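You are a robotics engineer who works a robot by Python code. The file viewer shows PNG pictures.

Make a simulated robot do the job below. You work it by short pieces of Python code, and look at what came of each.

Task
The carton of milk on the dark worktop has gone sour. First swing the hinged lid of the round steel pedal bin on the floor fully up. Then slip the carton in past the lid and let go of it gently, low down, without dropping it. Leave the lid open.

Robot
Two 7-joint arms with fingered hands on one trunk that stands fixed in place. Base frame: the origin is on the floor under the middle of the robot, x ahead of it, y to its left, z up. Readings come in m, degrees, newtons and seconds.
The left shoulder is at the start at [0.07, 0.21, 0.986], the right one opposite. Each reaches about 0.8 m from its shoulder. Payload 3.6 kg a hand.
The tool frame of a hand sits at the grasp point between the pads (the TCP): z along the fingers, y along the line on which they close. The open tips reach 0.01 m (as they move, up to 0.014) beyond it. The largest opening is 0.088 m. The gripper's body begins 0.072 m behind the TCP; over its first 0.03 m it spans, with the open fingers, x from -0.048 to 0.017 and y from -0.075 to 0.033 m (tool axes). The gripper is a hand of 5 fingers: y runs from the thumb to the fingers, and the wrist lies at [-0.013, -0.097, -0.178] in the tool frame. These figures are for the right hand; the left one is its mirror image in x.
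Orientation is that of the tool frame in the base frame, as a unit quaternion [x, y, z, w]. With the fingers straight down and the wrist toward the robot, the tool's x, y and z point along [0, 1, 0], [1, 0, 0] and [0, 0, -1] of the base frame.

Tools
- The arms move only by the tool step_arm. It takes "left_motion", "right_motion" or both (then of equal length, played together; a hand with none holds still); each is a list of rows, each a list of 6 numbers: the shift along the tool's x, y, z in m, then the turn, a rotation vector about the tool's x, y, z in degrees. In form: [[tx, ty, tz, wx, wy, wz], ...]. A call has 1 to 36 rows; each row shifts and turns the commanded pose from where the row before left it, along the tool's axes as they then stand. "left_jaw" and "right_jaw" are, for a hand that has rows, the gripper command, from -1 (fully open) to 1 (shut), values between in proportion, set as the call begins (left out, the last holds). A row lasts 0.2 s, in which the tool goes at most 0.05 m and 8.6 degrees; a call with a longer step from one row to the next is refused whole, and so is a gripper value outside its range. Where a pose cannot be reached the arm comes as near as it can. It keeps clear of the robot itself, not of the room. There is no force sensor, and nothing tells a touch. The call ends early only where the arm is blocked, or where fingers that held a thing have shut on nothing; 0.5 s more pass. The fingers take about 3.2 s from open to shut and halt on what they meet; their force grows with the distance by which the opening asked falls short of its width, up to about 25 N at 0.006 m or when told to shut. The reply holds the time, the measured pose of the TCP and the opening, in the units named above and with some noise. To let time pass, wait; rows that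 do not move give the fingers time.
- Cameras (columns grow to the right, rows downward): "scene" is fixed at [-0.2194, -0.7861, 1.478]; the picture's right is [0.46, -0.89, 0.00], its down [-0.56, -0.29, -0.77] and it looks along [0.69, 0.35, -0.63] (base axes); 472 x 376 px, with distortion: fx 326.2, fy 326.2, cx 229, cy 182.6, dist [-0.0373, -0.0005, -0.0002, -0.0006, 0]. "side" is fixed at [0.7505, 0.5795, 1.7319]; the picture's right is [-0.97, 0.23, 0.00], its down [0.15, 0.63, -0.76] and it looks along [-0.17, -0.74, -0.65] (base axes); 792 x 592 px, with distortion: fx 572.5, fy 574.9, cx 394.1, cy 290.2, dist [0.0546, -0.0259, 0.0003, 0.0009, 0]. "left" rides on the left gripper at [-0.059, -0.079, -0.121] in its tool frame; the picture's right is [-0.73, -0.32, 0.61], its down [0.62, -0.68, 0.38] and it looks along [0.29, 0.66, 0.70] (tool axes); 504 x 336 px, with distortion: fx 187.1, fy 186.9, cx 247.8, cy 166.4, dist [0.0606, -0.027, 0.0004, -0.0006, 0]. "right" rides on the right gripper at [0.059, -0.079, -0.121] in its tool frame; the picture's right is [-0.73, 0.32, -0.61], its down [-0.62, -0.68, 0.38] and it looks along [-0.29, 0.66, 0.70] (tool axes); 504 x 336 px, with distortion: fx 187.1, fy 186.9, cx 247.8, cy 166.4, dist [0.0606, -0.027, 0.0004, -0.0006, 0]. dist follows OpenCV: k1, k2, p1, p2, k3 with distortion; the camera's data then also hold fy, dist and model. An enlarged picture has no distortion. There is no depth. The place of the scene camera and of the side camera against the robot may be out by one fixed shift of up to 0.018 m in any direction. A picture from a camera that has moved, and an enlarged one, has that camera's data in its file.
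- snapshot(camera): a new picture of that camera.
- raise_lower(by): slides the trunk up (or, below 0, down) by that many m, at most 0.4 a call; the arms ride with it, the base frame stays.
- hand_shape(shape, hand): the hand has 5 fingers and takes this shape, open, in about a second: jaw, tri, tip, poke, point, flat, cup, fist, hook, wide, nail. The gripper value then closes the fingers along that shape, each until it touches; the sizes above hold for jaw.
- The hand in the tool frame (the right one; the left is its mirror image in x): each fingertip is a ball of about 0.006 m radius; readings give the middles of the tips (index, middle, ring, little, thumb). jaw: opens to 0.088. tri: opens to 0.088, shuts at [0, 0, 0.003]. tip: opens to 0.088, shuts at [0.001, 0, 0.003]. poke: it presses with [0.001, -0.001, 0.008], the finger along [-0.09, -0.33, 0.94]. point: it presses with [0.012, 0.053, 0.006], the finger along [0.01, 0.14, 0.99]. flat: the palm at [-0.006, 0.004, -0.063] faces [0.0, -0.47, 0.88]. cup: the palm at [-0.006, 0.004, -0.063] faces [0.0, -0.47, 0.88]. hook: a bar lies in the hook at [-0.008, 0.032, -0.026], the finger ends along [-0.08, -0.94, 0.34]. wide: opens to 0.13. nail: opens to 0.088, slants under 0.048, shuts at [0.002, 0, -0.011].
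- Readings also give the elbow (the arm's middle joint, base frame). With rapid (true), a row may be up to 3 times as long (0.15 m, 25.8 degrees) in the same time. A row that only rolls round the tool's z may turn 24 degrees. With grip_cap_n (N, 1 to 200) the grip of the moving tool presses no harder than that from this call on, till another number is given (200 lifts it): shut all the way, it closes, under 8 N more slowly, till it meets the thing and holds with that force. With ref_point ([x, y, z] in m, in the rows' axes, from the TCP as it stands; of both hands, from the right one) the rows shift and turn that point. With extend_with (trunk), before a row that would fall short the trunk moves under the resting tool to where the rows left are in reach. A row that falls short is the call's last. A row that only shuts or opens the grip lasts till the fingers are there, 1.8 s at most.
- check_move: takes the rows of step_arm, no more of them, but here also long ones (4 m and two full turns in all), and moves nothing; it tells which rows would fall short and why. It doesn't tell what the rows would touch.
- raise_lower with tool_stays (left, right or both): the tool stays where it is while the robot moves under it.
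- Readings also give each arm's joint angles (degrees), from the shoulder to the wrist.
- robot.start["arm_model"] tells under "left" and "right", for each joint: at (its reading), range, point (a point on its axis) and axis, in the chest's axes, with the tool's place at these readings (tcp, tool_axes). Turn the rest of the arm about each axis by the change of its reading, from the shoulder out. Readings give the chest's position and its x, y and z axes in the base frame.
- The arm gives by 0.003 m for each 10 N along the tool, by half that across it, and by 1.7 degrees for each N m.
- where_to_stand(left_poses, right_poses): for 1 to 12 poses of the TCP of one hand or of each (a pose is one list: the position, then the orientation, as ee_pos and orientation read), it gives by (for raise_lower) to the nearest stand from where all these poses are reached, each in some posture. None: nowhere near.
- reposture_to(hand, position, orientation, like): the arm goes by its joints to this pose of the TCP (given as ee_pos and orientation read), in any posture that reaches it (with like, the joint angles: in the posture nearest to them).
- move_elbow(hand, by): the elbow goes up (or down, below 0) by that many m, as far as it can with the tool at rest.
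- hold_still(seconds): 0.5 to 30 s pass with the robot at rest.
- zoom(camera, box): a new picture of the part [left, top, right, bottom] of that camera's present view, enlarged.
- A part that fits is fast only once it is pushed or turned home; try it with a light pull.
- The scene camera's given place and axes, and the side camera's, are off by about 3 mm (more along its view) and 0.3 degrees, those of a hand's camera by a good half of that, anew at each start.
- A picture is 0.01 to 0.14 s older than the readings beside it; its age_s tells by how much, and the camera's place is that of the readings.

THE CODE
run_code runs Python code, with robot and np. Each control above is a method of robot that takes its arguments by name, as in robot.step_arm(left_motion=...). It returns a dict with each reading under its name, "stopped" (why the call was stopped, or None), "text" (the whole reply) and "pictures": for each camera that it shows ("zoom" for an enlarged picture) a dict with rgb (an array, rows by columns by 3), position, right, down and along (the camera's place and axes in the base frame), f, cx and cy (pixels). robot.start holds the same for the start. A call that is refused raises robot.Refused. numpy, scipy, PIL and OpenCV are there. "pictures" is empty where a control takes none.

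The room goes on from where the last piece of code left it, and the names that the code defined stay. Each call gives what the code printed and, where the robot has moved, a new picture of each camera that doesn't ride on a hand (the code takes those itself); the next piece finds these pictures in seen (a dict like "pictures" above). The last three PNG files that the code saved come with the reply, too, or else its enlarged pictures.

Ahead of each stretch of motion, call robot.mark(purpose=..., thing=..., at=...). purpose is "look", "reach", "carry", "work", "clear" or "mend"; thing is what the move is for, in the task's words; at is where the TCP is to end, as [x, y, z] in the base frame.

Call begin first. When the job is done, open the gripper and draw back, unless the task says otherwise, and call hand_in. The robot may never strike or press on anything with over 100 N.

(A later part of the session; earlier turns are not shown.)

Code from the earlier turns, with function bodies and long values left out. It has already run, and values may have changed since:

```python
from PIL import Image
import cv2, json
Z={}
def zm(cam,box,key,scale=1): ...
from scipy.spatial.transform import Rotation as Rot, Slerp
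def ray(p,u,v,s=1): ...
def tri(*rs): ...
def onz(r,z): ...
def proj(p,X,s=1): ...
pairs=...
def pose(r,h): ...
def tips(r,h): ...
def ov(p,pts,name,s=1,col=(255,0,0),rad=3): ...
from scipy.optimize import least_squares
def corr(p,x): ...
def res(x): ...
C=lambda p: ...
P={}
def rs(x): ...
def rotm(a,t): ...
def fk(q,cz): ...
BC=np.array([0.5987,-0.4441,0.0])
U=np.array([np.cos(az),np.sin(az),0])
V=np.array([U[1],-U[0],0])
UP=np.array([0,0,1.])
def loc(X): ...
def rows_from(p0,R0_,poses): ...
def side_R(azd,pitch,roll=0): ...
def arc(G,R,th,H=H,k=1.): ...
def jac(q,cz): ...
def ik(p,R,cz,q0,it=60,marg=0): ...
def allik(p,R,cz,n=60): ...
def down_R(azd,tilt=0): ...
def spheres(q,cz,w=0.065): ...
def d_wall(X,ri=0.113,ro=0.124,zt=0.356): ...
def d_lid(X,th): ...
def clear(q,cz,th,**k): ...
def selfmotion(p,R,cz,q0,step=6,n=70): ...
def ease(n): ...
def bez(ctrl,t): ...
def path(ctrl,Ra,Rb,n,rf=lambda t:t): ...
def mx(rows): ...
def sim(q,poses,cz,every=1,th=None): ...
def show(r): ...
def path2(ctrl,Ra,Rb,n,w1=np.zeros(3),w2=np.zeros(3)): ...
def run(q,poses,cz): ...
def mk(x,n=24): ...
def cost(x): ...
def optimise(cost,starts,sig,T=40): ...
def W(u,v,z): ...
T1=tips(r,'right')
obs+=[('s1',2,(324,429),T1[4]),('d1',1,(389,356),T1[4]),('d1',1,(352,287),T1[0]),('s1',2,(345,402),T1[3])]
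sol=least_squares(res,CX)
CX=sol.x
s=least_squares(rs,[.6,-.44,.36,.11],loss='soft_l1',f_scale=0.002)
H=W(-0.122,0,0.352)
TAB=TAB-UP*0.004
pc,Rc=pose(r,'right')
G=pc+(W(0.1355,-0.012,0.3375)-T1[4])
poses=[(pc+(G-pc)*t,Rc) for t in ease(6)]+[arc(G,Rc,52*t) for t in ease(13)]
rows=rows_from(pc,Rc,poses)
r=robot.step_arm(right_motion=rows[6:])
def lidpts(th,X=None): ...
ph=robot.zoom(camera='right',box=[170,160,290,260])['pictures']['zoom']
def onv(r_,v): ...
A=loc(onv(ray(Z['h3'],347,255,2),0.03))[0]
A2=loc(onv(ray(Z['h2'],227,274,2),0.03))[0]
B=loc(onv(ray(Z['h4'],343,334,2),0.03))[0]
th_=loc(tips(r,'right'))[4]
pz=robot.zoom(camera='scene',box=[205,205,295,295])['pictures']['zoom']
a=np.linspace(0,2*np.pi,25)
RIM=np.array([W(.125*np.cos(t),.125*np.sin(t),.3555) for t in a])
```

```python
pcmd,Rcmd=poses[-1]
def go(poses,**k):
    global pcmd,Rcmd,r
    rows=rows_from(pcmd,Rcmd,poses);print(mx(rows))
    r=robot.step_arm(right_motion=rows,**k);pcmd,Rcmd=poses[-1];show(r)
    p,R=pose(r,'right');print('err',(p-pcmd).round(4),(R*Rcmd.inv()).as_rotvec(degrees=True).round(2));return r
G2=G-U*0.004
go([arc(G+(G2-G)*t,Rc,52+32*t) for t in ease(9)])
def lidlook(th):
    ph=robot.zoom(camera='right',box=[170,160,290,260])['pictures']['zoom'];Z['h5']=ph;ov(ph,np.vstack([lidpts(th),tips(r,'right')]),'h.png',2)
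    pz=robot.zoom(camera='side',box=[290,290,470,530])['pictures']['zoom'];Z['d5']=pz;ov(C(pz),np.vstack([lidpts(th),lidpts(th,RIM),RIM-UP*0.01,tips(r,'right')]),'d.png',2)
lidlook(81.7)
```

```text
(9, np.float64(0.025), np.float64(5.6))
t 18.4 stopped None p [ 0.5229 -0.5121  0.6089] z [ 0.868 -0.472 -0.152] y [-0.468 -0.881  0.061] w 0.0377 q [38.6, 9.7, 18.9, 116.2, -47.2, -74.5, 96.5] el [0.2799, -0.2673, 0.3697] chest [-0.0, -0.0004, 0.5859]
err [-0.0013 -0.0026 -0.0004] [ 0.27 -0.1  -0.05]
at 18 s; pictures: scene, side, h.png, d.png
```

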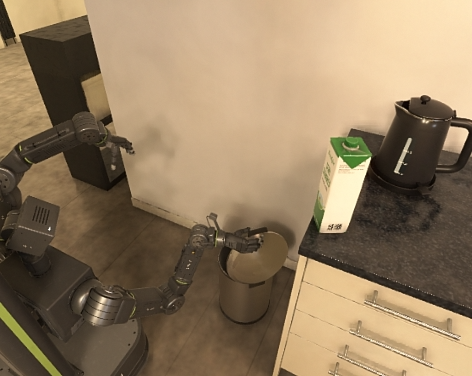

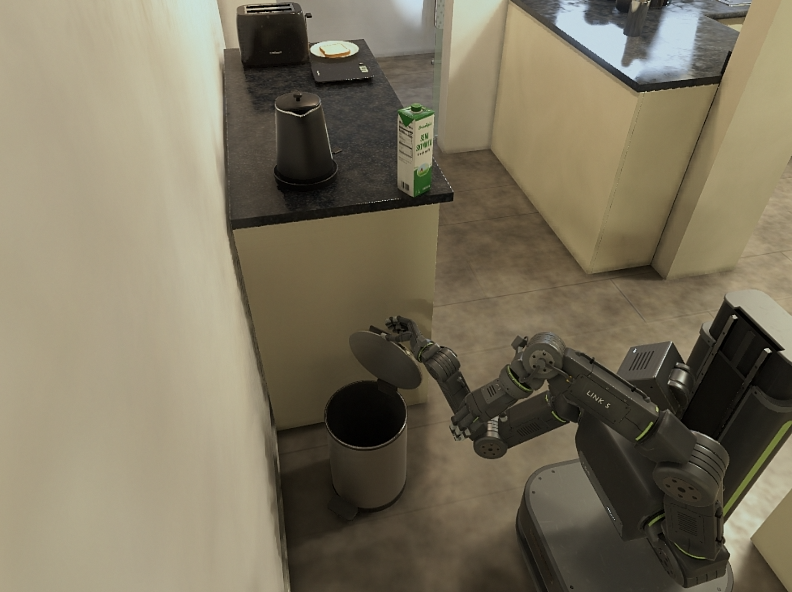

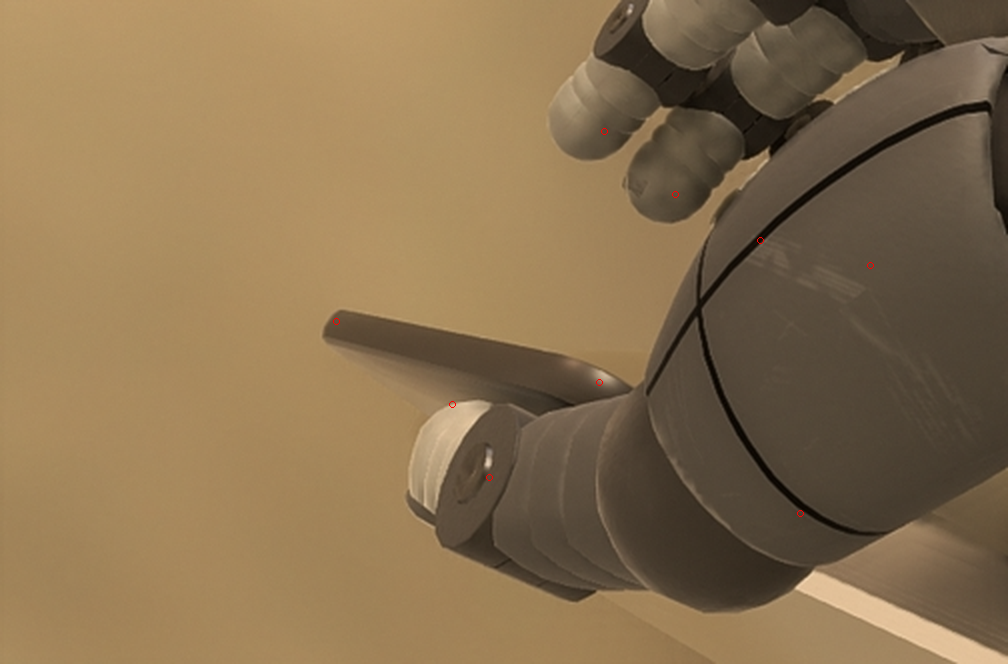

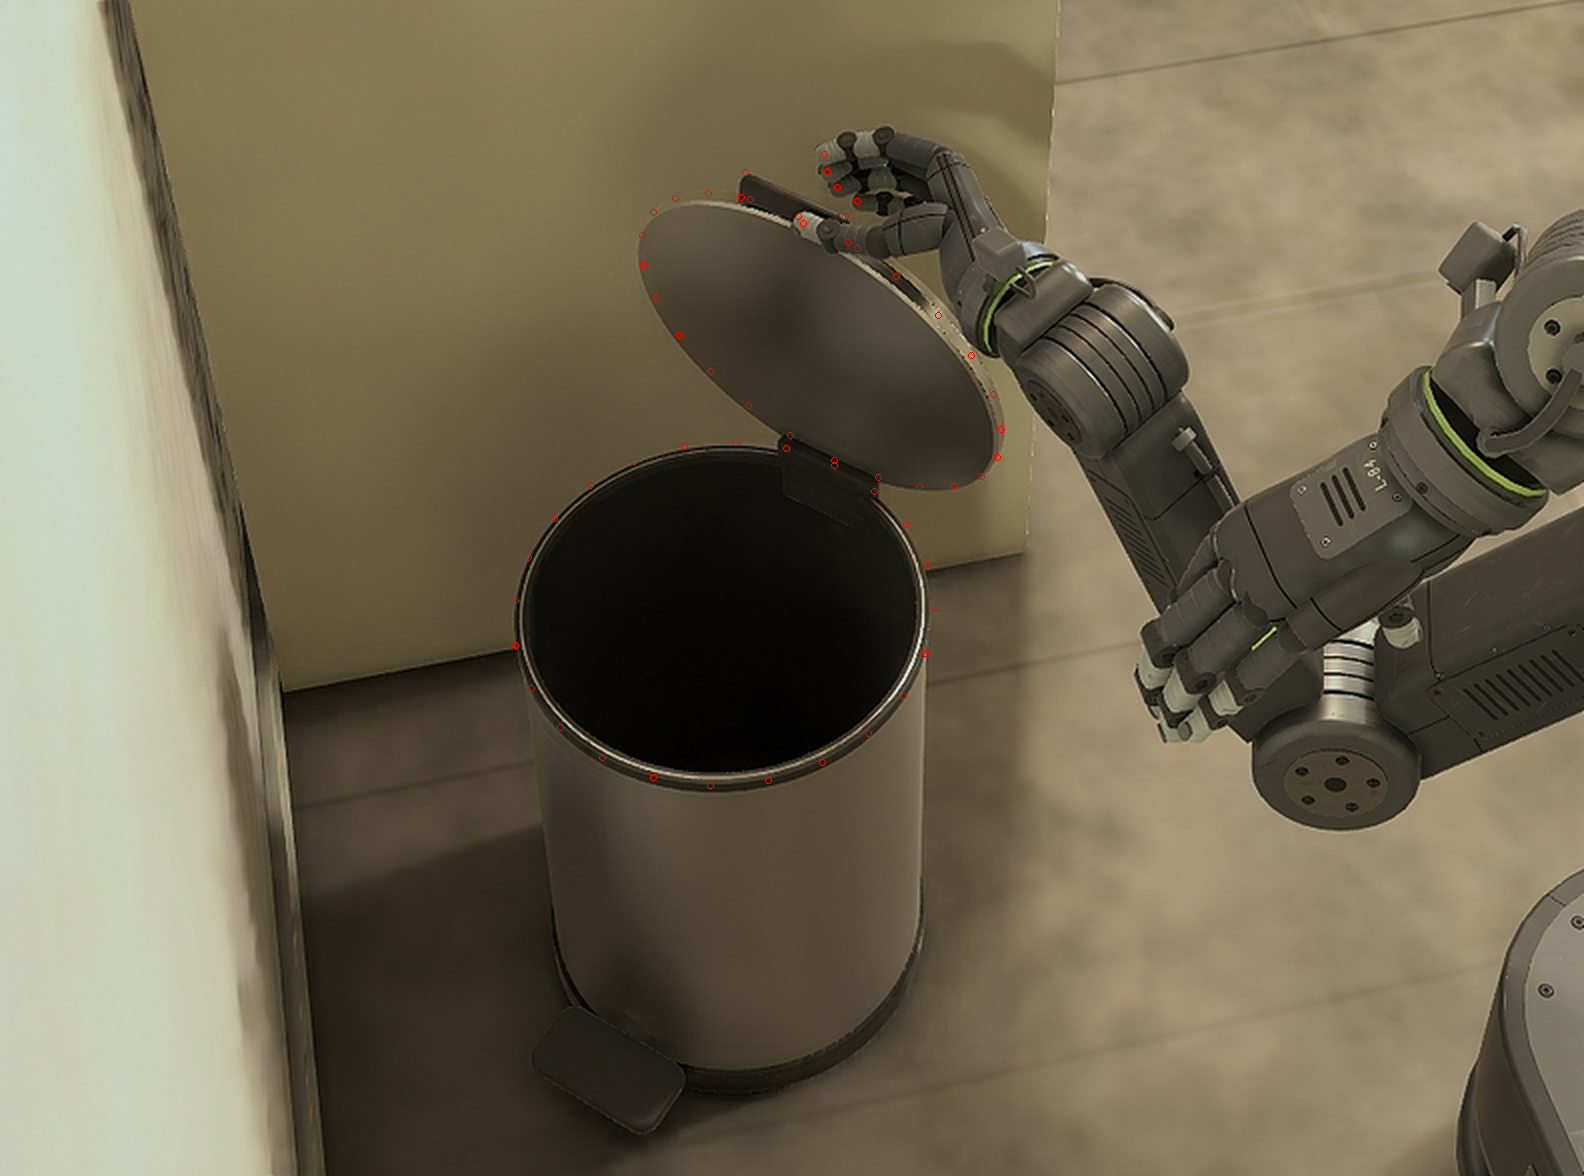

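```python
def grey(p): return cv2.GaussianBlur(cv2.cvtColor(p['rgb'],cv2.COLOR_RGB2GRAY).astype(np.float32),(0,0),1.2)
def binpic(): return robot.zoom(camera='side',box=[318,425,414,525])['pictures']['zoom']
ref=binpic()
def match(a,b,box,m=40):
    l,t,rr,bb=box;T=a[t:bb,l:rr];l0,t0=max(0,l-m),max(0,t-m);R_=cv2.matchTemplate(b[t0:bb+m,l0:rr+m],T,cv2.TM_CCOEFF_NORMED);_,v,_,xy=cv2.minMaxLoc(R_);return xy[0]+l0-l,xy[1]+t0-t,round(v,2)
def binshift():
    b=grey(binpic());return match(grey(ref),b,(150,40,640,200)),match(grey(ref),b,(160,400,400,570))
h5=Z['h5']
go([arc(G2,Rc,84+8*t) for t in ease(4)])
lidlook(89.7);print(binshift(),'px/mm',ref['f']/1650,'thumb',match(grey(h5),grey(Z['h5']),(205,215,275,280)))
```

```text
(4, np.float64(0.012), np.float64(2.8))
t 19.7 stopped None p [ 0.4992 -0.5371  0.6108] z [ 0.883 -0.456 -0.113] y [-0.465 -0.882 -0.071] w 0.0379 q [39.3, 9.6, 25.1, 118.9, -41.4, -75.5, 96.7] el [0.2826, -0.2744, 0.3708] chest [-0.0, -0.0004, 0.5859]
err [-0.0003 -0.0026  0.0009] [0.25 0.01 0.15]
((0, 0, 1.0), (0, 0, 1.0)) px/mm 2.0796969696969696 thumb (1, 6, 0.99)
at 20 s; pictures: scene, side, h.png, d.png
```

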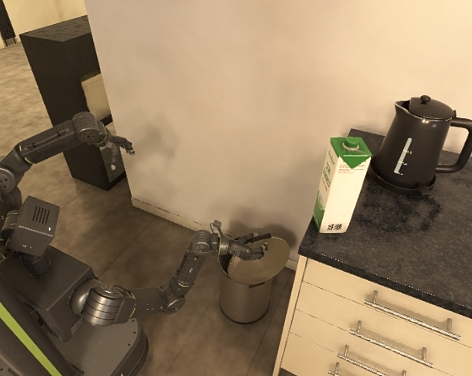

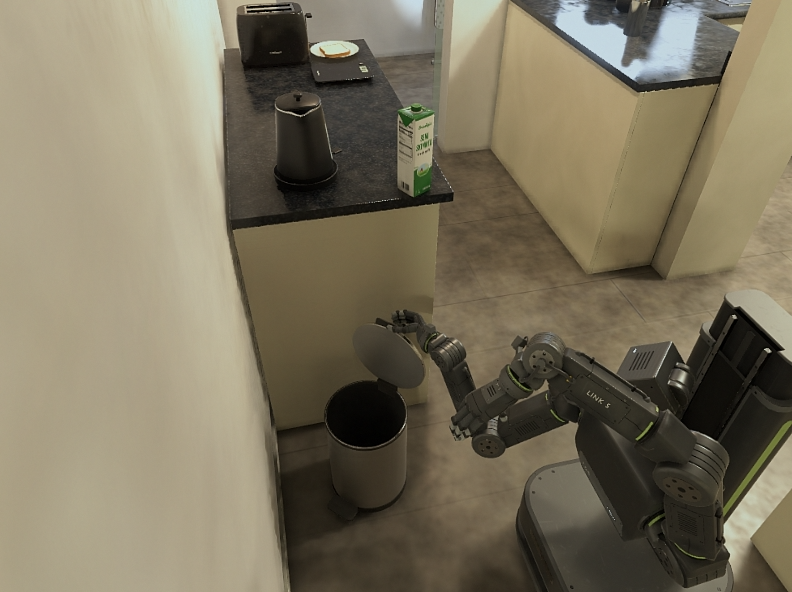

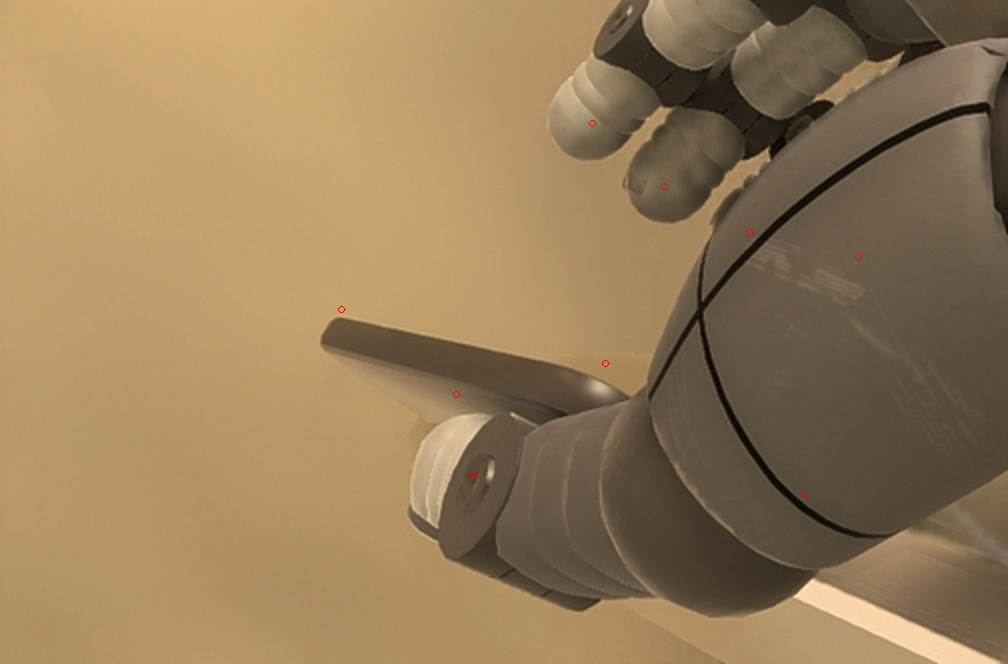

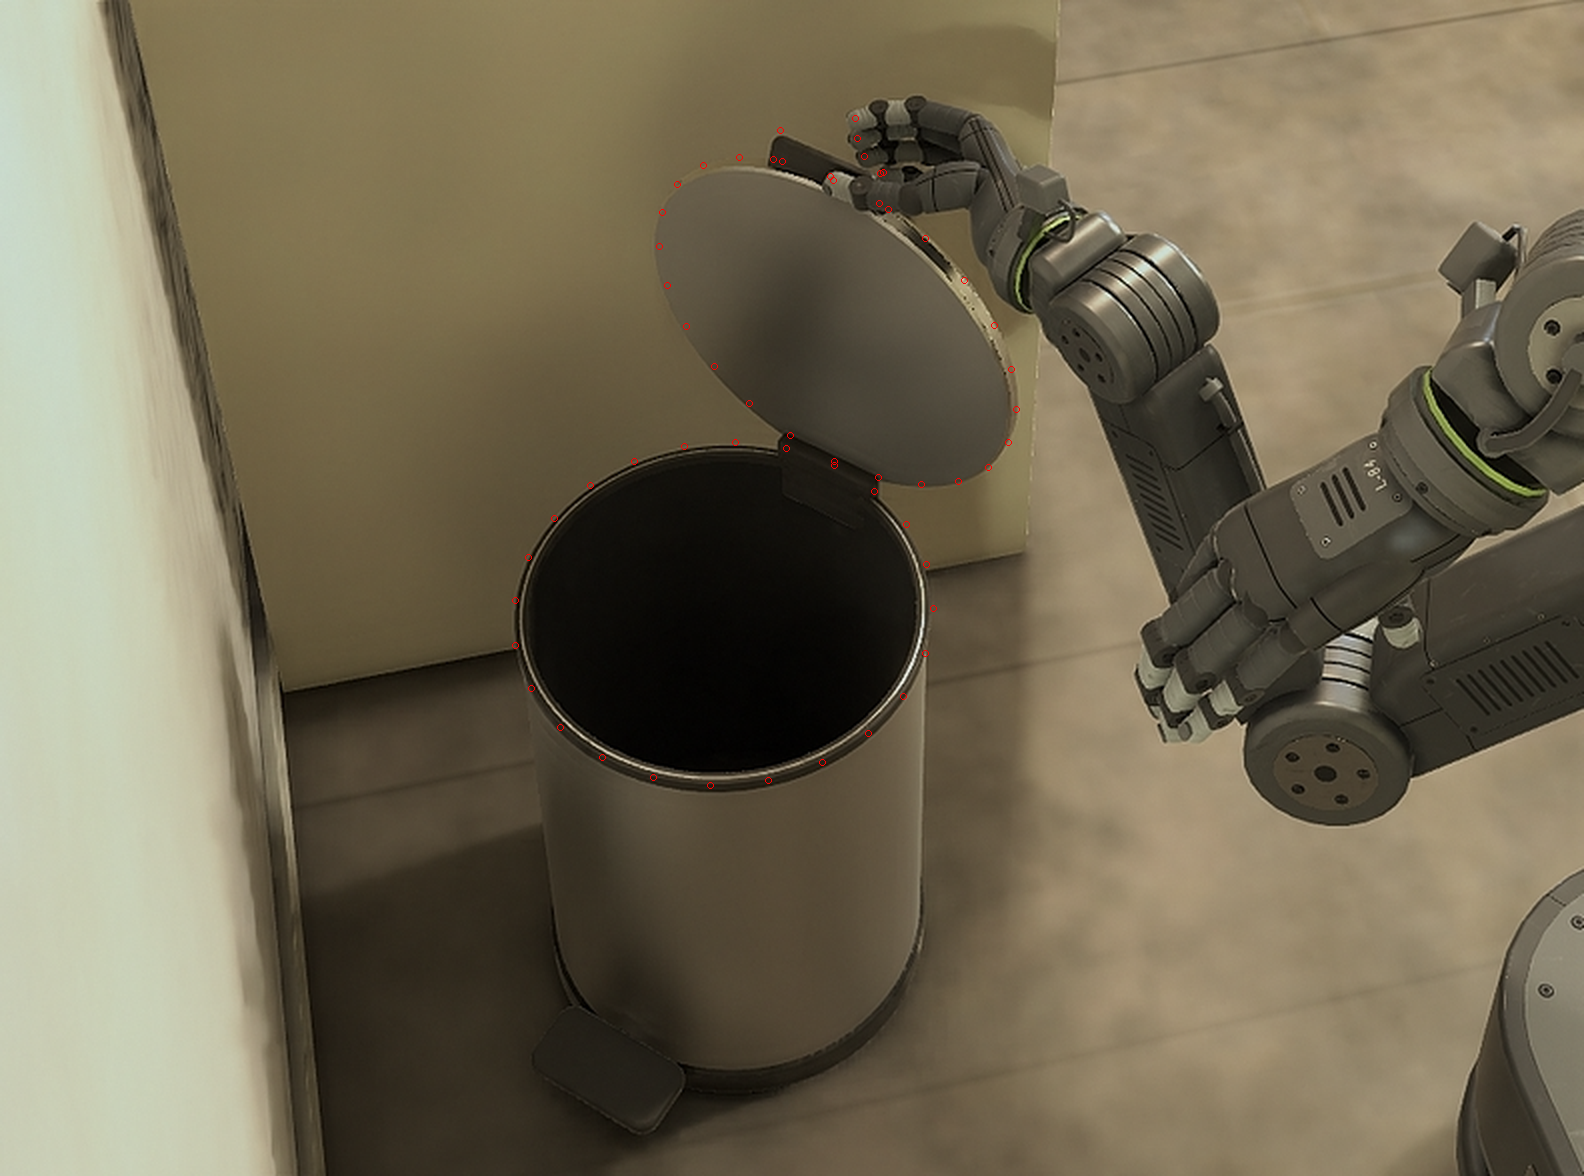

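```python
h5=Z['h5'];thh=92
def handshift():
    g=grey(robot.zoom(camera='right',box=[170,160,290,260])['pictures']['zoom'])
    return match(grey(h5),g,(205,215,275,280)),match(grey(h5),g,(150,150,200,190),70)
while thh<111:
    go([arc(G2,Rc,thh+3.5*t) for t in ease(2)]);thh+=3.5
    b=binshift();hs=handshift();print(thh,b,hs)
    if r['stopped'] or max(abs(v) for m in b for v in m[:2])>=2 or max(abs(v) for m in hs for v in m[:2])>=7: break
lidlook(thh-2.5)
```

```text
(2, np.float64(0.008), np.float64(1.8))
t 20.5 stopped None p [ 0.4869 -0.5474  0.6092] z [ 0.887 -0.452 -0.092] y [-0.46  -0.878 -0.13 ] w 0.0379 q [38.9, 10.3, 27.7, 120.4, -38.2, -76.5, 97.6] el [0.2794, -0.2756, 0.3693] chest [0.0017, -0.0006, 0.5855]
err [-0.0018 -0.0019  0.0005] [ 0.2  -0.15  0.16]
95.5 ((0, 0, 1.0), (0, 0, 1.0)) ((0, 0, 1.0), (-5, -1, 1.0))
(2, np.float64(0.008), np.float64(1.7))
t 21.3 stopped None p [ 0.4768 -0.5564  0.606 ] z [ 0.891 -0.447 -0.076] y [-0.453 -0.872 -0.186] w 0.0397 q [39.1, 10.3, 30.7, 121.0, -35.5, -76.5, 97.9] el [0.2778, -0.2799, 0.3684] chest [0.0018, -0.0003, 0.5855]
err [-0.0012 -0.0001 -0.0005] [0.17 0.02 0.23]
99.0 ((0, 0, 1.0), (0, 0, 1.0)) ((-3, 10, 0.99), (-12, 8, 0.99))
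at 21 s; pictures: scene, side, h.png, d.png
```

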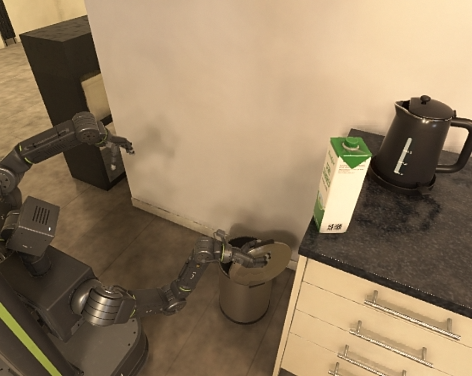

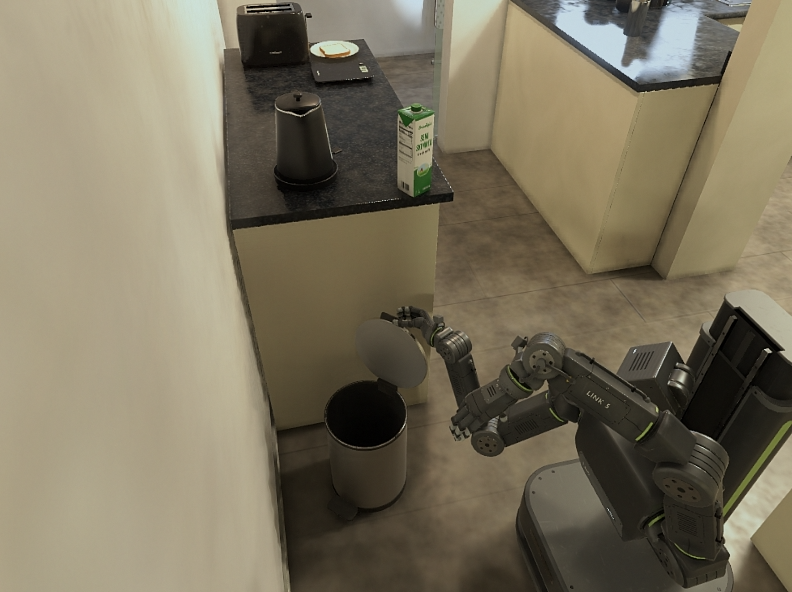

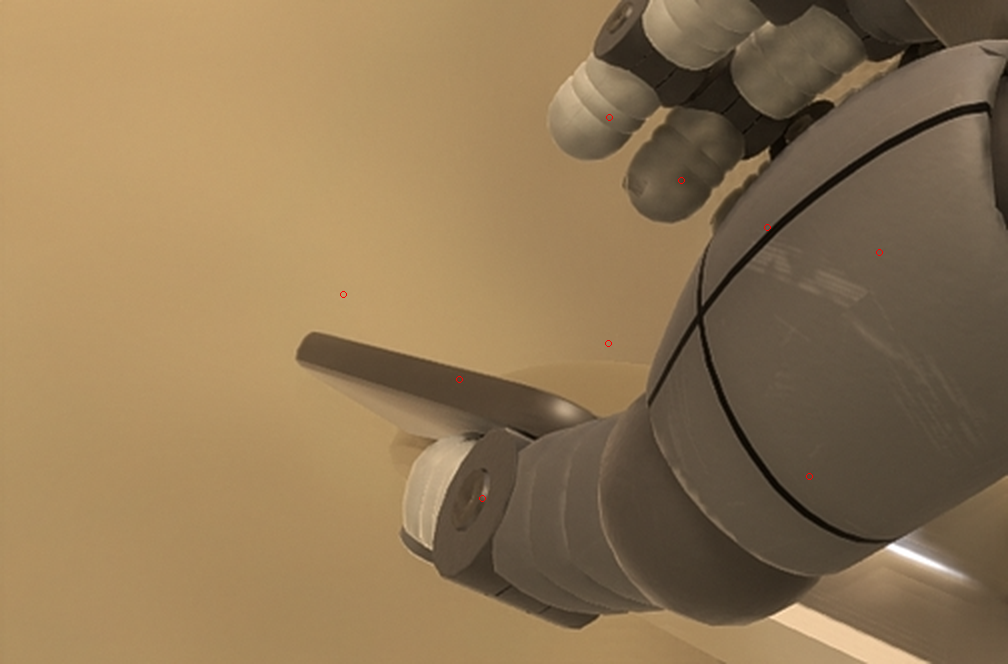

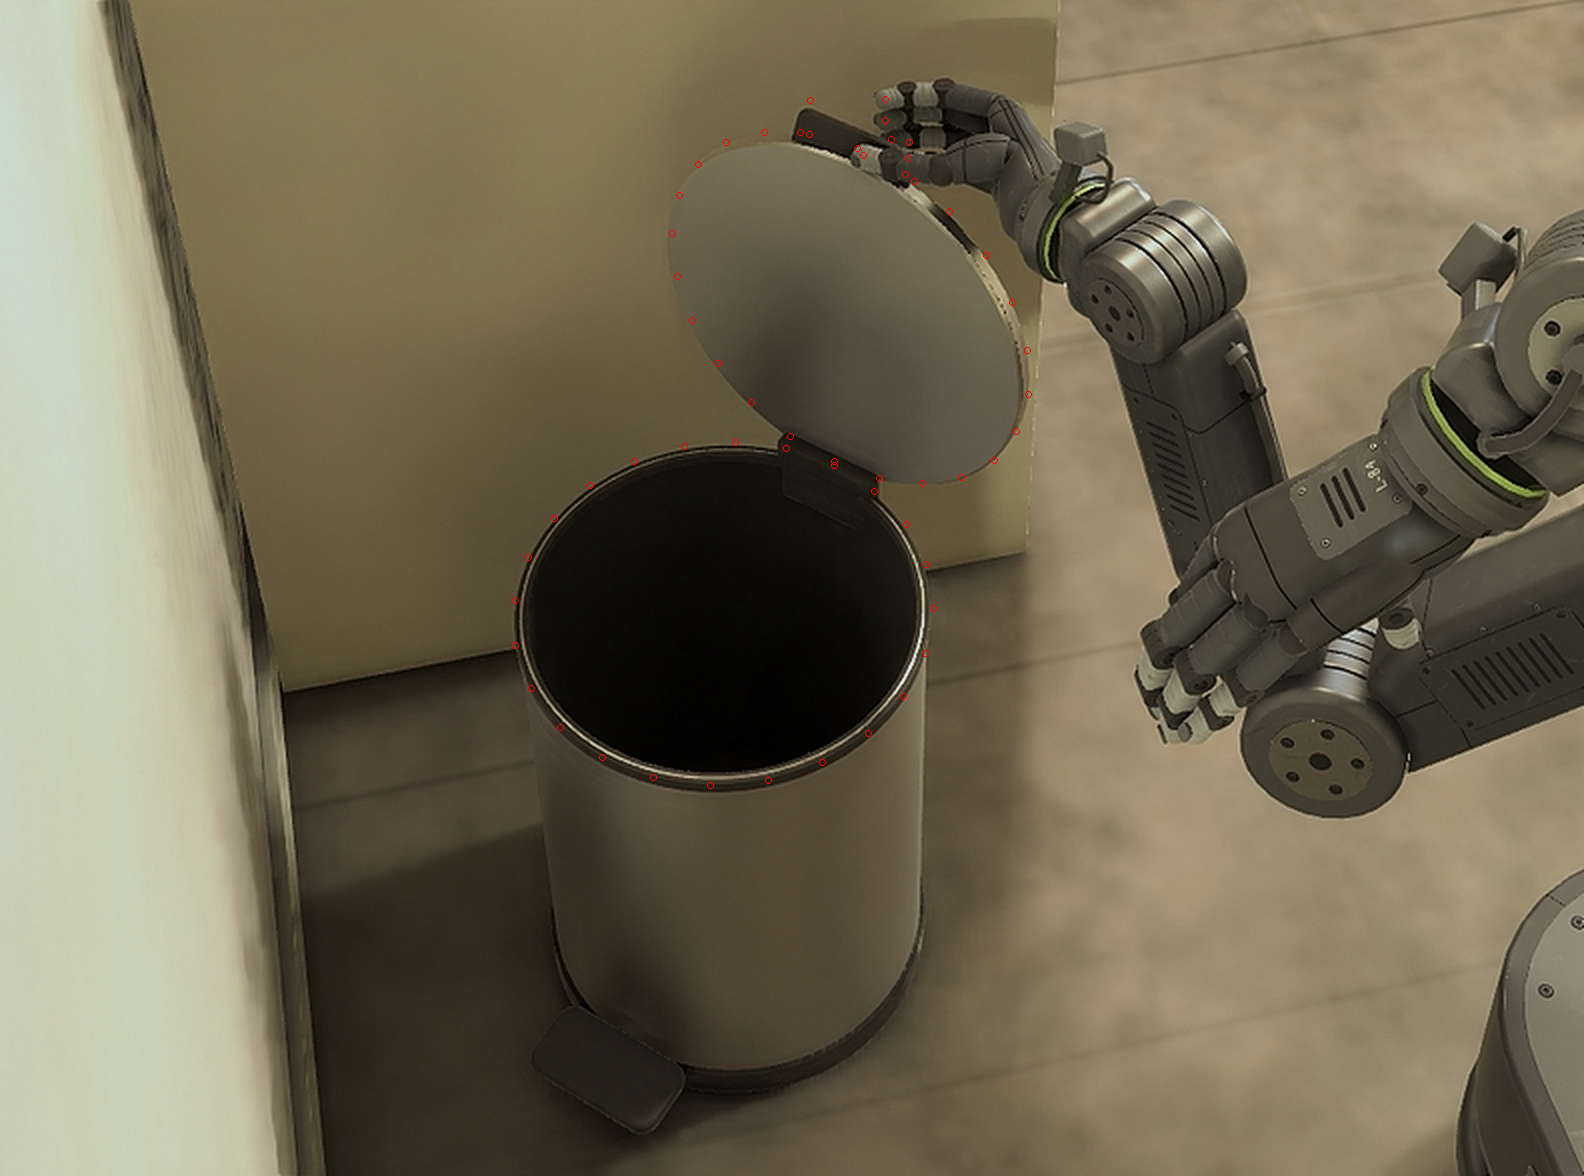

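```python
B=loc(onv(ray(Z['h5'],313,333,2),0.03))[0];print('lid angle',np.degrees(np.arctan2(B[2]-.352,B[0]+.122))-0.77,np.hypot(B[0]+.122,B[2]-.352))
def lidpic(): return robot.zoom(camera='side',box=[350,300,440,370])['pictures']['zoom']
l0=lidpic();uv=proj(C(l0),lidpts(95)[1])[0].astype(int);lbox=(uv[0]-60,uv[1]-15,uv[0]+40,uv[1]+90)
go([arc(G2+U*0.001,Rc,thh+0.5)]);thh+=0.5
l1=lidpic();print('lid shift px',match(grey(l0),grey(l1),lbox),'expected if free',np.diff(proj(C(l0),[lidpts(95)[1],lidpts(95.5)[1]]),axis=0),binshift(),handshift())
Image.fromarray(np.hstack([l0['rgb'],l1['rgb']])).save('l.png')
```

```text
lid angle 94.98791222246844 0.2687895524528616
(1, np.float64(0.002), np.float64(0.5))
t 22.0 stopped None p [ 0.4766 -0.5585  0.6061] z [ 0.891 -0.449 -0.071] y [-0.454 -0.87  -0.194] w 0.0402 q [39.3, 10.3, 31.0, 121.0, -35.4, -76.6, 98.0] el [0.2792, -0.2796, 0.37] chest [0.002, -0.0003, 0.5855]
err [ 0.0002 -0.0005 -0.001 ] [ 0.12 -0.11  0.09]
lid shift px (np.int64(-1), np.int64(0), 1.0) expected if free [[ 3.6794 -3.4884]] ((5, 2, 1.0), (9, 4, 0.98)) ((-2, 11, 0.99), (-14, 15, 1.0))
at 22 s; pictures: scene, side, l.png
```

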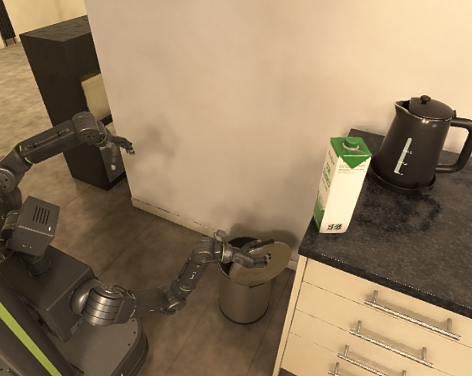

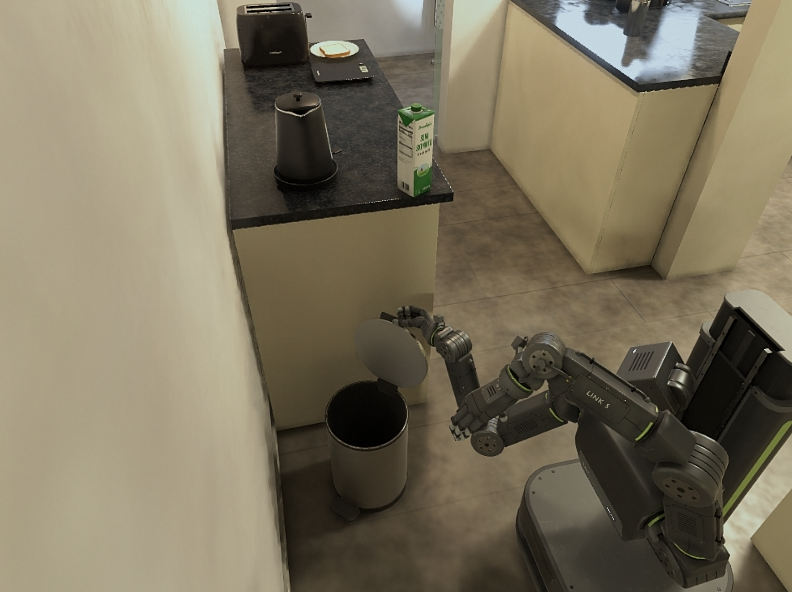

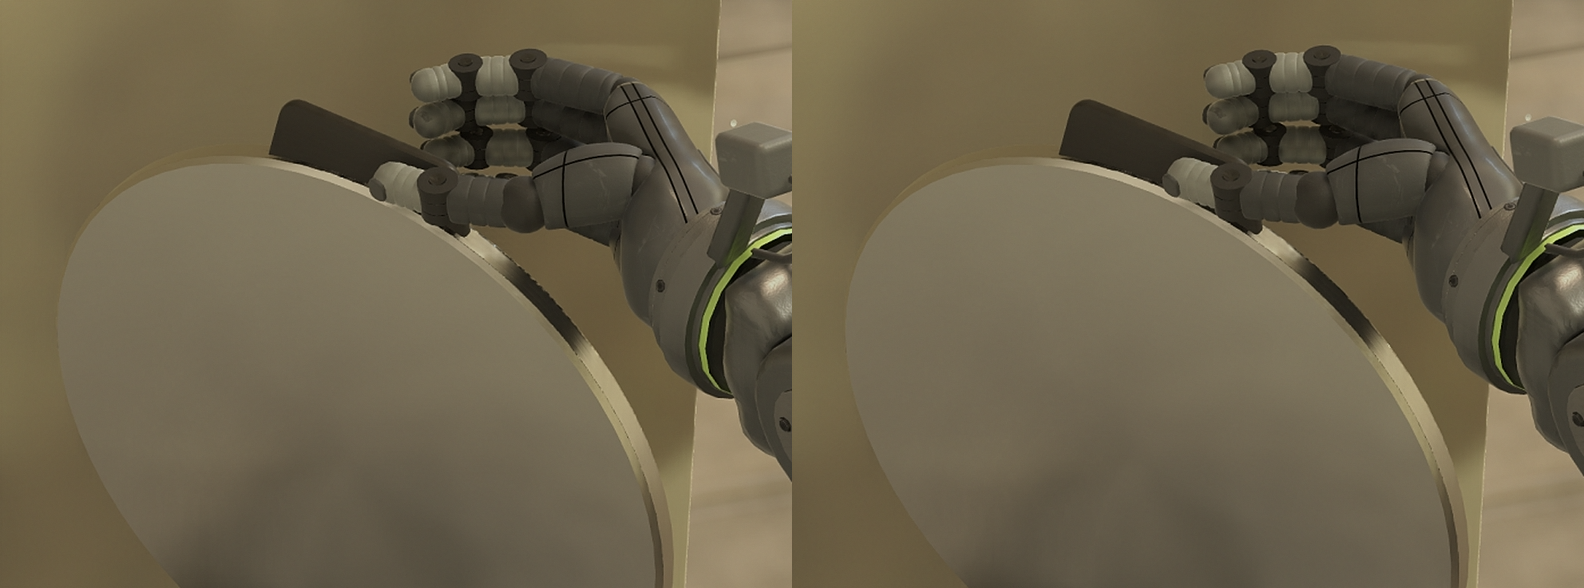

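```python
q_now=np.array(r['right_joint angles']);cz=r['chest position'][2]
def d_wall(X,ri=0.114,ro=0.124,zt=0.349):
    rr=np.hypot(*(X[:,:2]-BC[:2]).T);return np.hypot(np.maximum(0,np.maximum(ri-rr,rr-ro)),np.maximum(0,X[:,2]-zt))
def d_lid(X,th):
    Y=loc(H+Rot.from_rotvec(-V*th,degrees=True).apply(X-H));rr=np.hypot(Y[:,0],Y[:,1])
    return np.hypot(np.maximum(0,rr-0.125),np.maximum(0,np.maximum(0.346-Y[:,2],Y[:,2]-0.365)))
A_,B_,C_=P['top front right'],P['top front-left'],P['top back left'];D_=onz(ray(C(Z['sc']),641,193,2),1.121)
CC=(A_+B_+C_+D_)/4;print(CC,[ (np.linalg.norm(b-a).round(4),np.degrees(np.arctan2(*(b-a)[1::-1])).round(1)) for a,b in ((A_,B_),(B_,C_),(D_,C_),(A_,D_))])
Rk=down_R(-62.3);GK=CC-UP*0.028+Rk.apply([0.006,0,0])
off=path([pcmd,pcmd+U*0.016+UP*0.004,pcmd+U*0.012+UP*0.05],Rcmd,Rcmd,5)
q=sim(q_now,off,cz,5,95)
for up in (0.52,0.56):
    print('up',up)
    s0=off[-1][0]+UP*up
    ap=path([s0,s0+(GK-s0)*[.4,.4,0]+UP*0.01,GK+UP*0.10,GK+UP*0.055],Rcmd,Rk,22)+[(GK+UP*0.055*(1-t),Rk) for t in ease(5)]
    print(mx(rows_from(s0,Rcmd,ap)))
    q2=sim(q,ap,cz+up,3)
    for azb in (-62.3,-45):
        Rb=down_R(azb);PB=BC+Rb.apply([-0.003,0.035,0])
        q3=sim(q2,path([GK,GK+UP*0.04,PB+UP*1.14,PB+UP*1.10],Rk,Rb,15),cz+up,20)
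        q4=sim(q3,path([PB+UP*(1.1-(cz+up-0.65)),PB+UP*0.205],Rb,Rb,15),0.65,7,95)
```

```text
[ 0.3878 -0.7433  1.121 ] [(np.float64(0.0661), np.float64(27.7)), (np.float64(0.0653), np.float64(-61.9)), (np.float64(0.0669), np.float64(27.6)), (np.float64(0.0653), np.float64(-62.6))]
0 [ 0.478 -0.556  0.608] [ 39.  10.  31. 120. -36. -76.  98.] 0.0001 el [ 0.28 -0.28  0.37] 0.157 fore 0.006 hand6
4 [ 0.485 -0.549  0.657] [ 48.  11.  27. 118. -39. -81.  95.] 0.0001 el [ 0.31 -0.28  0.41] 0.155 upper 0.031 fing
up 0.52
(27, np.float64(0.019), np.float64(7.4))
0 [ 0.484 -0.551  1.177] [ 49.  11.  28. 118. -39. -81.  94.] 0.0 el [ 0.31 -0.28  0.93]
3 [ 0.476 -0.568  1.179] [ 54.   9.  34. 117. -35. -81.  78.] 0.0 el [ 0.33 -0.28  0.95]
6 [ 0.458 -0.606  1.183] [ 71.   7.  48. 112. -36. -81.  44.] 0.0 el [ 0.36 -0.27  1.03]
9 [ 0.433 -0.657  1.184] [ 91.  11.  59.  98. -46. -81.  12.] 0.0 el [ 0.37 -0.29  1.13]
12 [ 0.411 -0.703  1.179] [103.  21.  61.  79. -58. -81.  -6.] 0.0 el [ 0.34 -0.34  1.18]
15 [ 0.398 -0.731  1.167] [108.  29.  60.  62. -67. -81. -16.] 0.0 el [ 0.31 -0.38  1.2 ]
18 [ 0.393 -0.74   1.154] [109.  33.  60.  52. -73. -81. -20.] 0.0 el [ 0.3 -0.4  1.2]
21 [ 0.393 -0.74   1.148] [110.  33.  60.  49. -76. -81. -22.] 0.0 el [ 0.29 -0.4   1.2 ]
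24 [ 0.393 -0.74   1.112] [104.  31.  64.  56. -73. -79. -26.] 0.0 el [ 0.31 -0.39  1.18]
26 [ 0.393 -0.74   1.093] [101.  30.  66.  59. -72. -78. -28.] 0.0001 el [ 0.31 -0.39  1.17]
0 [ 0.393 -0.74   1.094] [102.  30.  66.  59. -72. -78. -27.] 0.0 el [ 0.31 -0.39  1.17]
14 [ 0.612 -0.476  1.1  ] [ 96.  -6.  63.  59. -86. -80.   9.] 0.0 el [ 0.37 -0.21  1.15]
0 [ 0.612 -0.476  0.64 ] [ 95.  -6.  63.  60. -86. -80.   8.] 0.0 el [ 0.37 -0.2   0.69] 0.285 fing 0.094 fing
7 [ 0.612 -0.476  0.402] [ 71. -11.  73.  69. -74. -59.  10.] 0.0 el [ 0.36 -0.18  0.56] 0.057 fing 0.053 fing
14 [ 0.612 -0.476  0.205] [ 56.   1.  74.  37. -78. -40.  37.] 0.0 el [ 0.33 -0.25  0.49] 0.002 fore 0.071 hand1
0 [ 0.393 -0.74   1.094] [102.  30.  66.  59. -72. -78. -28.] 0.0 el [ 0.31 -0.39  1.17]
14 [ 0.621 -0.471  1.1  ] [ 97.  -6.  66.  62. -78. -79. -11.] 0.0 el [ 0.37 -0.21  1.16]
0 [ 0.621 -0.471  0.64 ] [ 97.  -6.  66.  62. -77. -78. -11.] 0.0 el [ 0.37 -0.2   0.7 ] 0.285 fing 0.112 fing
7 [ 0.621 -0.471  0.402] [ 74. -11.  77.  71. -63. -58. -15.] 0.0 el [ 0.37 -0.18  0.57] 0.057 fing 0.07 wrist
14 [ 0.621 -0.471  0.205] [ 57.   1.  82.  41. -63. -34.   2.] 0.0 el [ 0.33 -0.24  0.49] 0.003 fore 0.053 wrist
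up 0.56
(27, np.float64(0.02), np.float64(7.4))
0 [ 0.484 -0.551  1.217] [ 49.  11.  28. 118. -39. -81.  94.] 0.0 el [ 0.31 -0.28  0.97]
3 [ 0.476 -0.568  1.219] [ 54.  10.  34. 117. -35. -81.  78.] 0.0 el [ 0.33 -0.28  0.99]
6 [ 0.458 -0.606  1.217] [ 70.   7.  48. 112. -35. -81.  44.] 0.0 el [ 0.36 -0.27  1.06]
9 [ 0.433 -0.657  1.208] [ 89.  11.  60. 100. -44. -81.  12.] 0.0 el [ 0.37 -0.29  1.15]
12 [ 0.411 -0.703  1.191] [ 98.  21.  63.  83. -54. -81.  -8.] 0.0 el [ 0.34 -0.34  1.2 ]
15 [ 0.398 -0.731  1.17 ] [101.  28.  62.  68. -62. -81. -18.] 0.0001 el [ 0.32 -0.38  1.21]
18 [ 0.393 -0.74   1.154] [101.  32.  61.  59. -67. -81. -24.] 0.0 el [ 0.31 -0.39  1.21]
21 [ 0.393 -0.74   1.148] [101.  32.  61.  57. -69. -81. -26.] 0.0 el [ 0.31 -0.39  1.21]
24 [ 0.393 -0.74   1.112] [ 96.  30.  65.  62. -67. -79. -28.] 0.0 el [ 0.32 -0.39  1.19]
26 [ 0.393 -0.74   1.093] [ 94.  30.  67.  64. -65. -78. -29.] 0.0001 el [ 0.32 -0.38  1.17]
0 [ 0.393 -0.74   1.094] [ 94.  30.  67.  64. -65. -78. -29.] 0.0 el [ 0.32 -0.38  1.17]
14 [ 0.612 -0.476  1.1  ] [ 89.  -6.  60.  64. -80. -80.   8.] 0.0 el [ 0.38 -0.2   1.15]
0 [ 0.612 -0.476  0.6  ] [ 88.  -7.  60.  65. -80. -79.   8.] 0.0 el [ 0.38 -0.2   0.66] 0.245 fing 0.075 fing
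7 [ 0.612 -0.476  0.384] [ 67. -10.  68.  68. -69. -60.  12.] 0.0 el [ 0.36 -0.18  0.54] 0.043 fing 0.051 fing
14 [ 0.612 -0.476  0.205] [ 54.   2.  69.  37. -74. -42.  37.] 0.0 el [ 0.32 -0.25  0.48] 0.002 fore 0.071 hand1
0 [ 0.393 -0.74   1.094] [ 94.  30.  67.  64. -65. -78. -29.] 0.0 el [ 0.32 -0.38  1.17]
14 [ 0.621 -0.471  1.1  ] [ 91.  -7.  64.  67. -72. -78. -12.] 0.0 el [ 0.38 -0.2   1.16]
0 [ 0.621 -0.471  0.6  ] [ 90.  -7.  64.  67. -72. -78. -12.] 0.0 el [ 0.38 -0.2   0.67] 0.245 fing 0.095 fing
7 [ 0.621 -0.471  0.384] [ 70. -10.  74.  70. -59. -58. -13.] 0.0 el [ 0.36 -0.18  0.55] 0.043 fing 0.069 wrist
14 [ 0.621 -0.471  0.205] [ 56.   1.  78.  41. -60. -36.   3.] 0.0 el [ 0.33 -0.24  0.48] 0.003 fore 0.053 wrist
at 22 s; pictures: none, as the robot has not moved
```

```python
for tilt in (0,5,8):
    best=[]
    for azb in (-75,-62.3,-50):
        for offy in (0.025,0.035,0.04):
            for czb in (0.63,0.65,0.66,0.67,0.68):
                Rb=down_R(azb,tilt);PB=BC+down_R(azb).apply([-0.003,offy,0])
                Q=run(q3,path([W(0,0.035,0.62),PB+UP*0.55],down_R(-45),Rb,4)+path([PB+UP*.55,PB+UP*0.205],Rb,Rb,10),czb)
                if Q is None or Q[-1][3]<22: continue
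                c=clear(Q[-1],czb,95);best.append((min(c[0],c[2]),azb,offy,czb,c[1],Q[-1].round(),))
    print(tilt,down_R(0,tilt).apply([-0.013,-0.097,-0.178]))
    for b in sorted(best,key=lambda b:-b[0])[:4]: print('  ',b)
```

```text
0 [-0.097 -0.013  0.178]
   (np.float64(0.007), -50, 0.04, 0.67, 'fore', array([ 55.,   7.,  73.,  27., -71., -33.,  25.]))
   (np.float64(0.006), -75, 0.04, 0.65, 'fore', array([ 56.,   6.,  65.,  27., -84., -48.,  61.]))
   (np.float64(0.006), -62.3, 0.04, 0.66, 'fore', array([ 55.,   6.,  69.,  29., -78., -40.,  43.]))
   (np.float64(0.006), -50, 0.035, 0.68, 'fore', array([ 54.,   7.,  73.,  26., -72., -32.,  27.]))
5 [-0.0811 -0.013   0.1858]
   (np.float64(0.014), -75, 0.025, 0.66, 'cam', array([ 57.,   7.,  68.,  24., -82., -50.,  58.]))
   (np.float64(0.014), -75, 0.035, 0.65, 'fing', array([ 58.,   9.,  68.,  23., -82., -50.,  58.]))
   (np.float64(0.014), -62.3, 0.025, 0.67, 'cam', array([ 56.,   7.,  71.,  27., -76., -43.,  41.]))
   (np.float64(0.014), -62.3, 0.035, 0.65, 'fing', array([ 57.,   6.,  71.,  30., -75., -45.,  37.]))
8 [-0.0713 -0.013   0.1898]
   (np.float64(0.018), -75, 0.025, 0.63, 'fore', array([ 61.,   2.,  80.,  35., -85., -51.,  46.]))
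   (np.float64(0.018), -75, 0.025, 0.65, 'cam', array([ 59.,   7.,  75.,  26., -84., -51.,  53.]))
   (np.float64(0.018), -62.3, 0.025, 0.65, 'cam', array([ 58.,   5.,  74.,  32., -74., -47.,  34.]))
   (np.float64(0.018), -62.3, 0.025, 0.66, 'cam', array([ 57.,   7.,  72.,  26., -74., -46.,  38.]))
at 22 s; pictures: none, as the robot has not moved
```

```python
fl=lambda v:[float(x) for x in v]
robot.mark(purpose='clear',thing='lid of the pedal bin',at=fl(off[-1][0]))
off=path([pcmd,pcmd+U*0.012+UP*0.004,pcmd+U*0.008+UP*0.05],Rcmd,Rcmd,6)
go(off,right_jaw=-1)
Rk=down_R(-62.3,5);GK=CC-UP*0.028+down_R(-62.3).apply([0.006,0,0])
robot.mark(purpose='reach',thing='carton of milk',at=fl(GK))
for by in (0.4,0.14):
    r=robot.raise_lower(by=by);show(r);pcmd=pcmd+UP*by
pz=robot.zoom(camera='side',box=[290,290,470,530])['pictures']['zoom'];Z['d6']=pz;ov(C(pz),np.vstack([lidpts(95),lidpts(95,RIM),RIM-UP*0.01]),'d.png',2)
print(binshift())
ap=path([pcmd,pcmd+(GK-pcmd)*[.4,.4,0],GK+UP*0.10,GK+UP*0.06],Rcmd,Rk,21)
print(robot.check_move(right_motion=rows_from(pcmd,Rcmd,ap+[(GK,Rk),(GK+UP*0.04,Rk)]))['text'])
```

```text
(6, np.float64(0.015), np.float64(0.0))
t 23.8 stopped None p [ 0.481  -0.5527  0.6571] z [ 0.891 -0.449 -0.072] y [-0.454 -0.869 -0.197] w 0.0877 q [51.7, 6.8, 31.0, 118.5, -40.6, -77.8, 89.1] el [0.3238, -0.263, 0.4185] chest [0.0018, -0.0005, 0.5855]
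err [-0.001  -0.0004  0.    ] [ 0.27 -0.14  0.09]
t 29.0 stopped None p [ 0.4809 -0.5539  1.0565] z [ 0.89  -0.451 -0.072] y [-0.456 -0.868 -0.194] w 0.0877 q [51.4, 6.7, 31.2, 118.6, -40.5, -77.6, 89.2] el [0.3215, -0.2606, 0.8141] chest [0.0027, -0.0014, 0.9855]
t 31.3 stopped None p [ 0.4827 -0.5537  1.1969] z [ 0.89  -0.451 -0.072] y [-0.456 -0.868 -0.194] w 0.0877 q [51.3, 6.8, 31.1, 118.7, -40.5, -77.7, 89.3] el [0.3231, -0.2621, 0.9549] chest [0.0031, -0.0011, 1.1258]
((6, 3, 1.0), (10, 5, 0.97))
every row is in reach
right fingertips at the last pose, as now bent (base frame): [[0.418, -0.782, 1.126], [0.406, -0.79, 1.125], [0.394, -0.796, 1.128], [0.382, -0.802, 1.144], [0.368, -0.697, 1.136]]
at 31 s; pictures: scene, side, d.png
```

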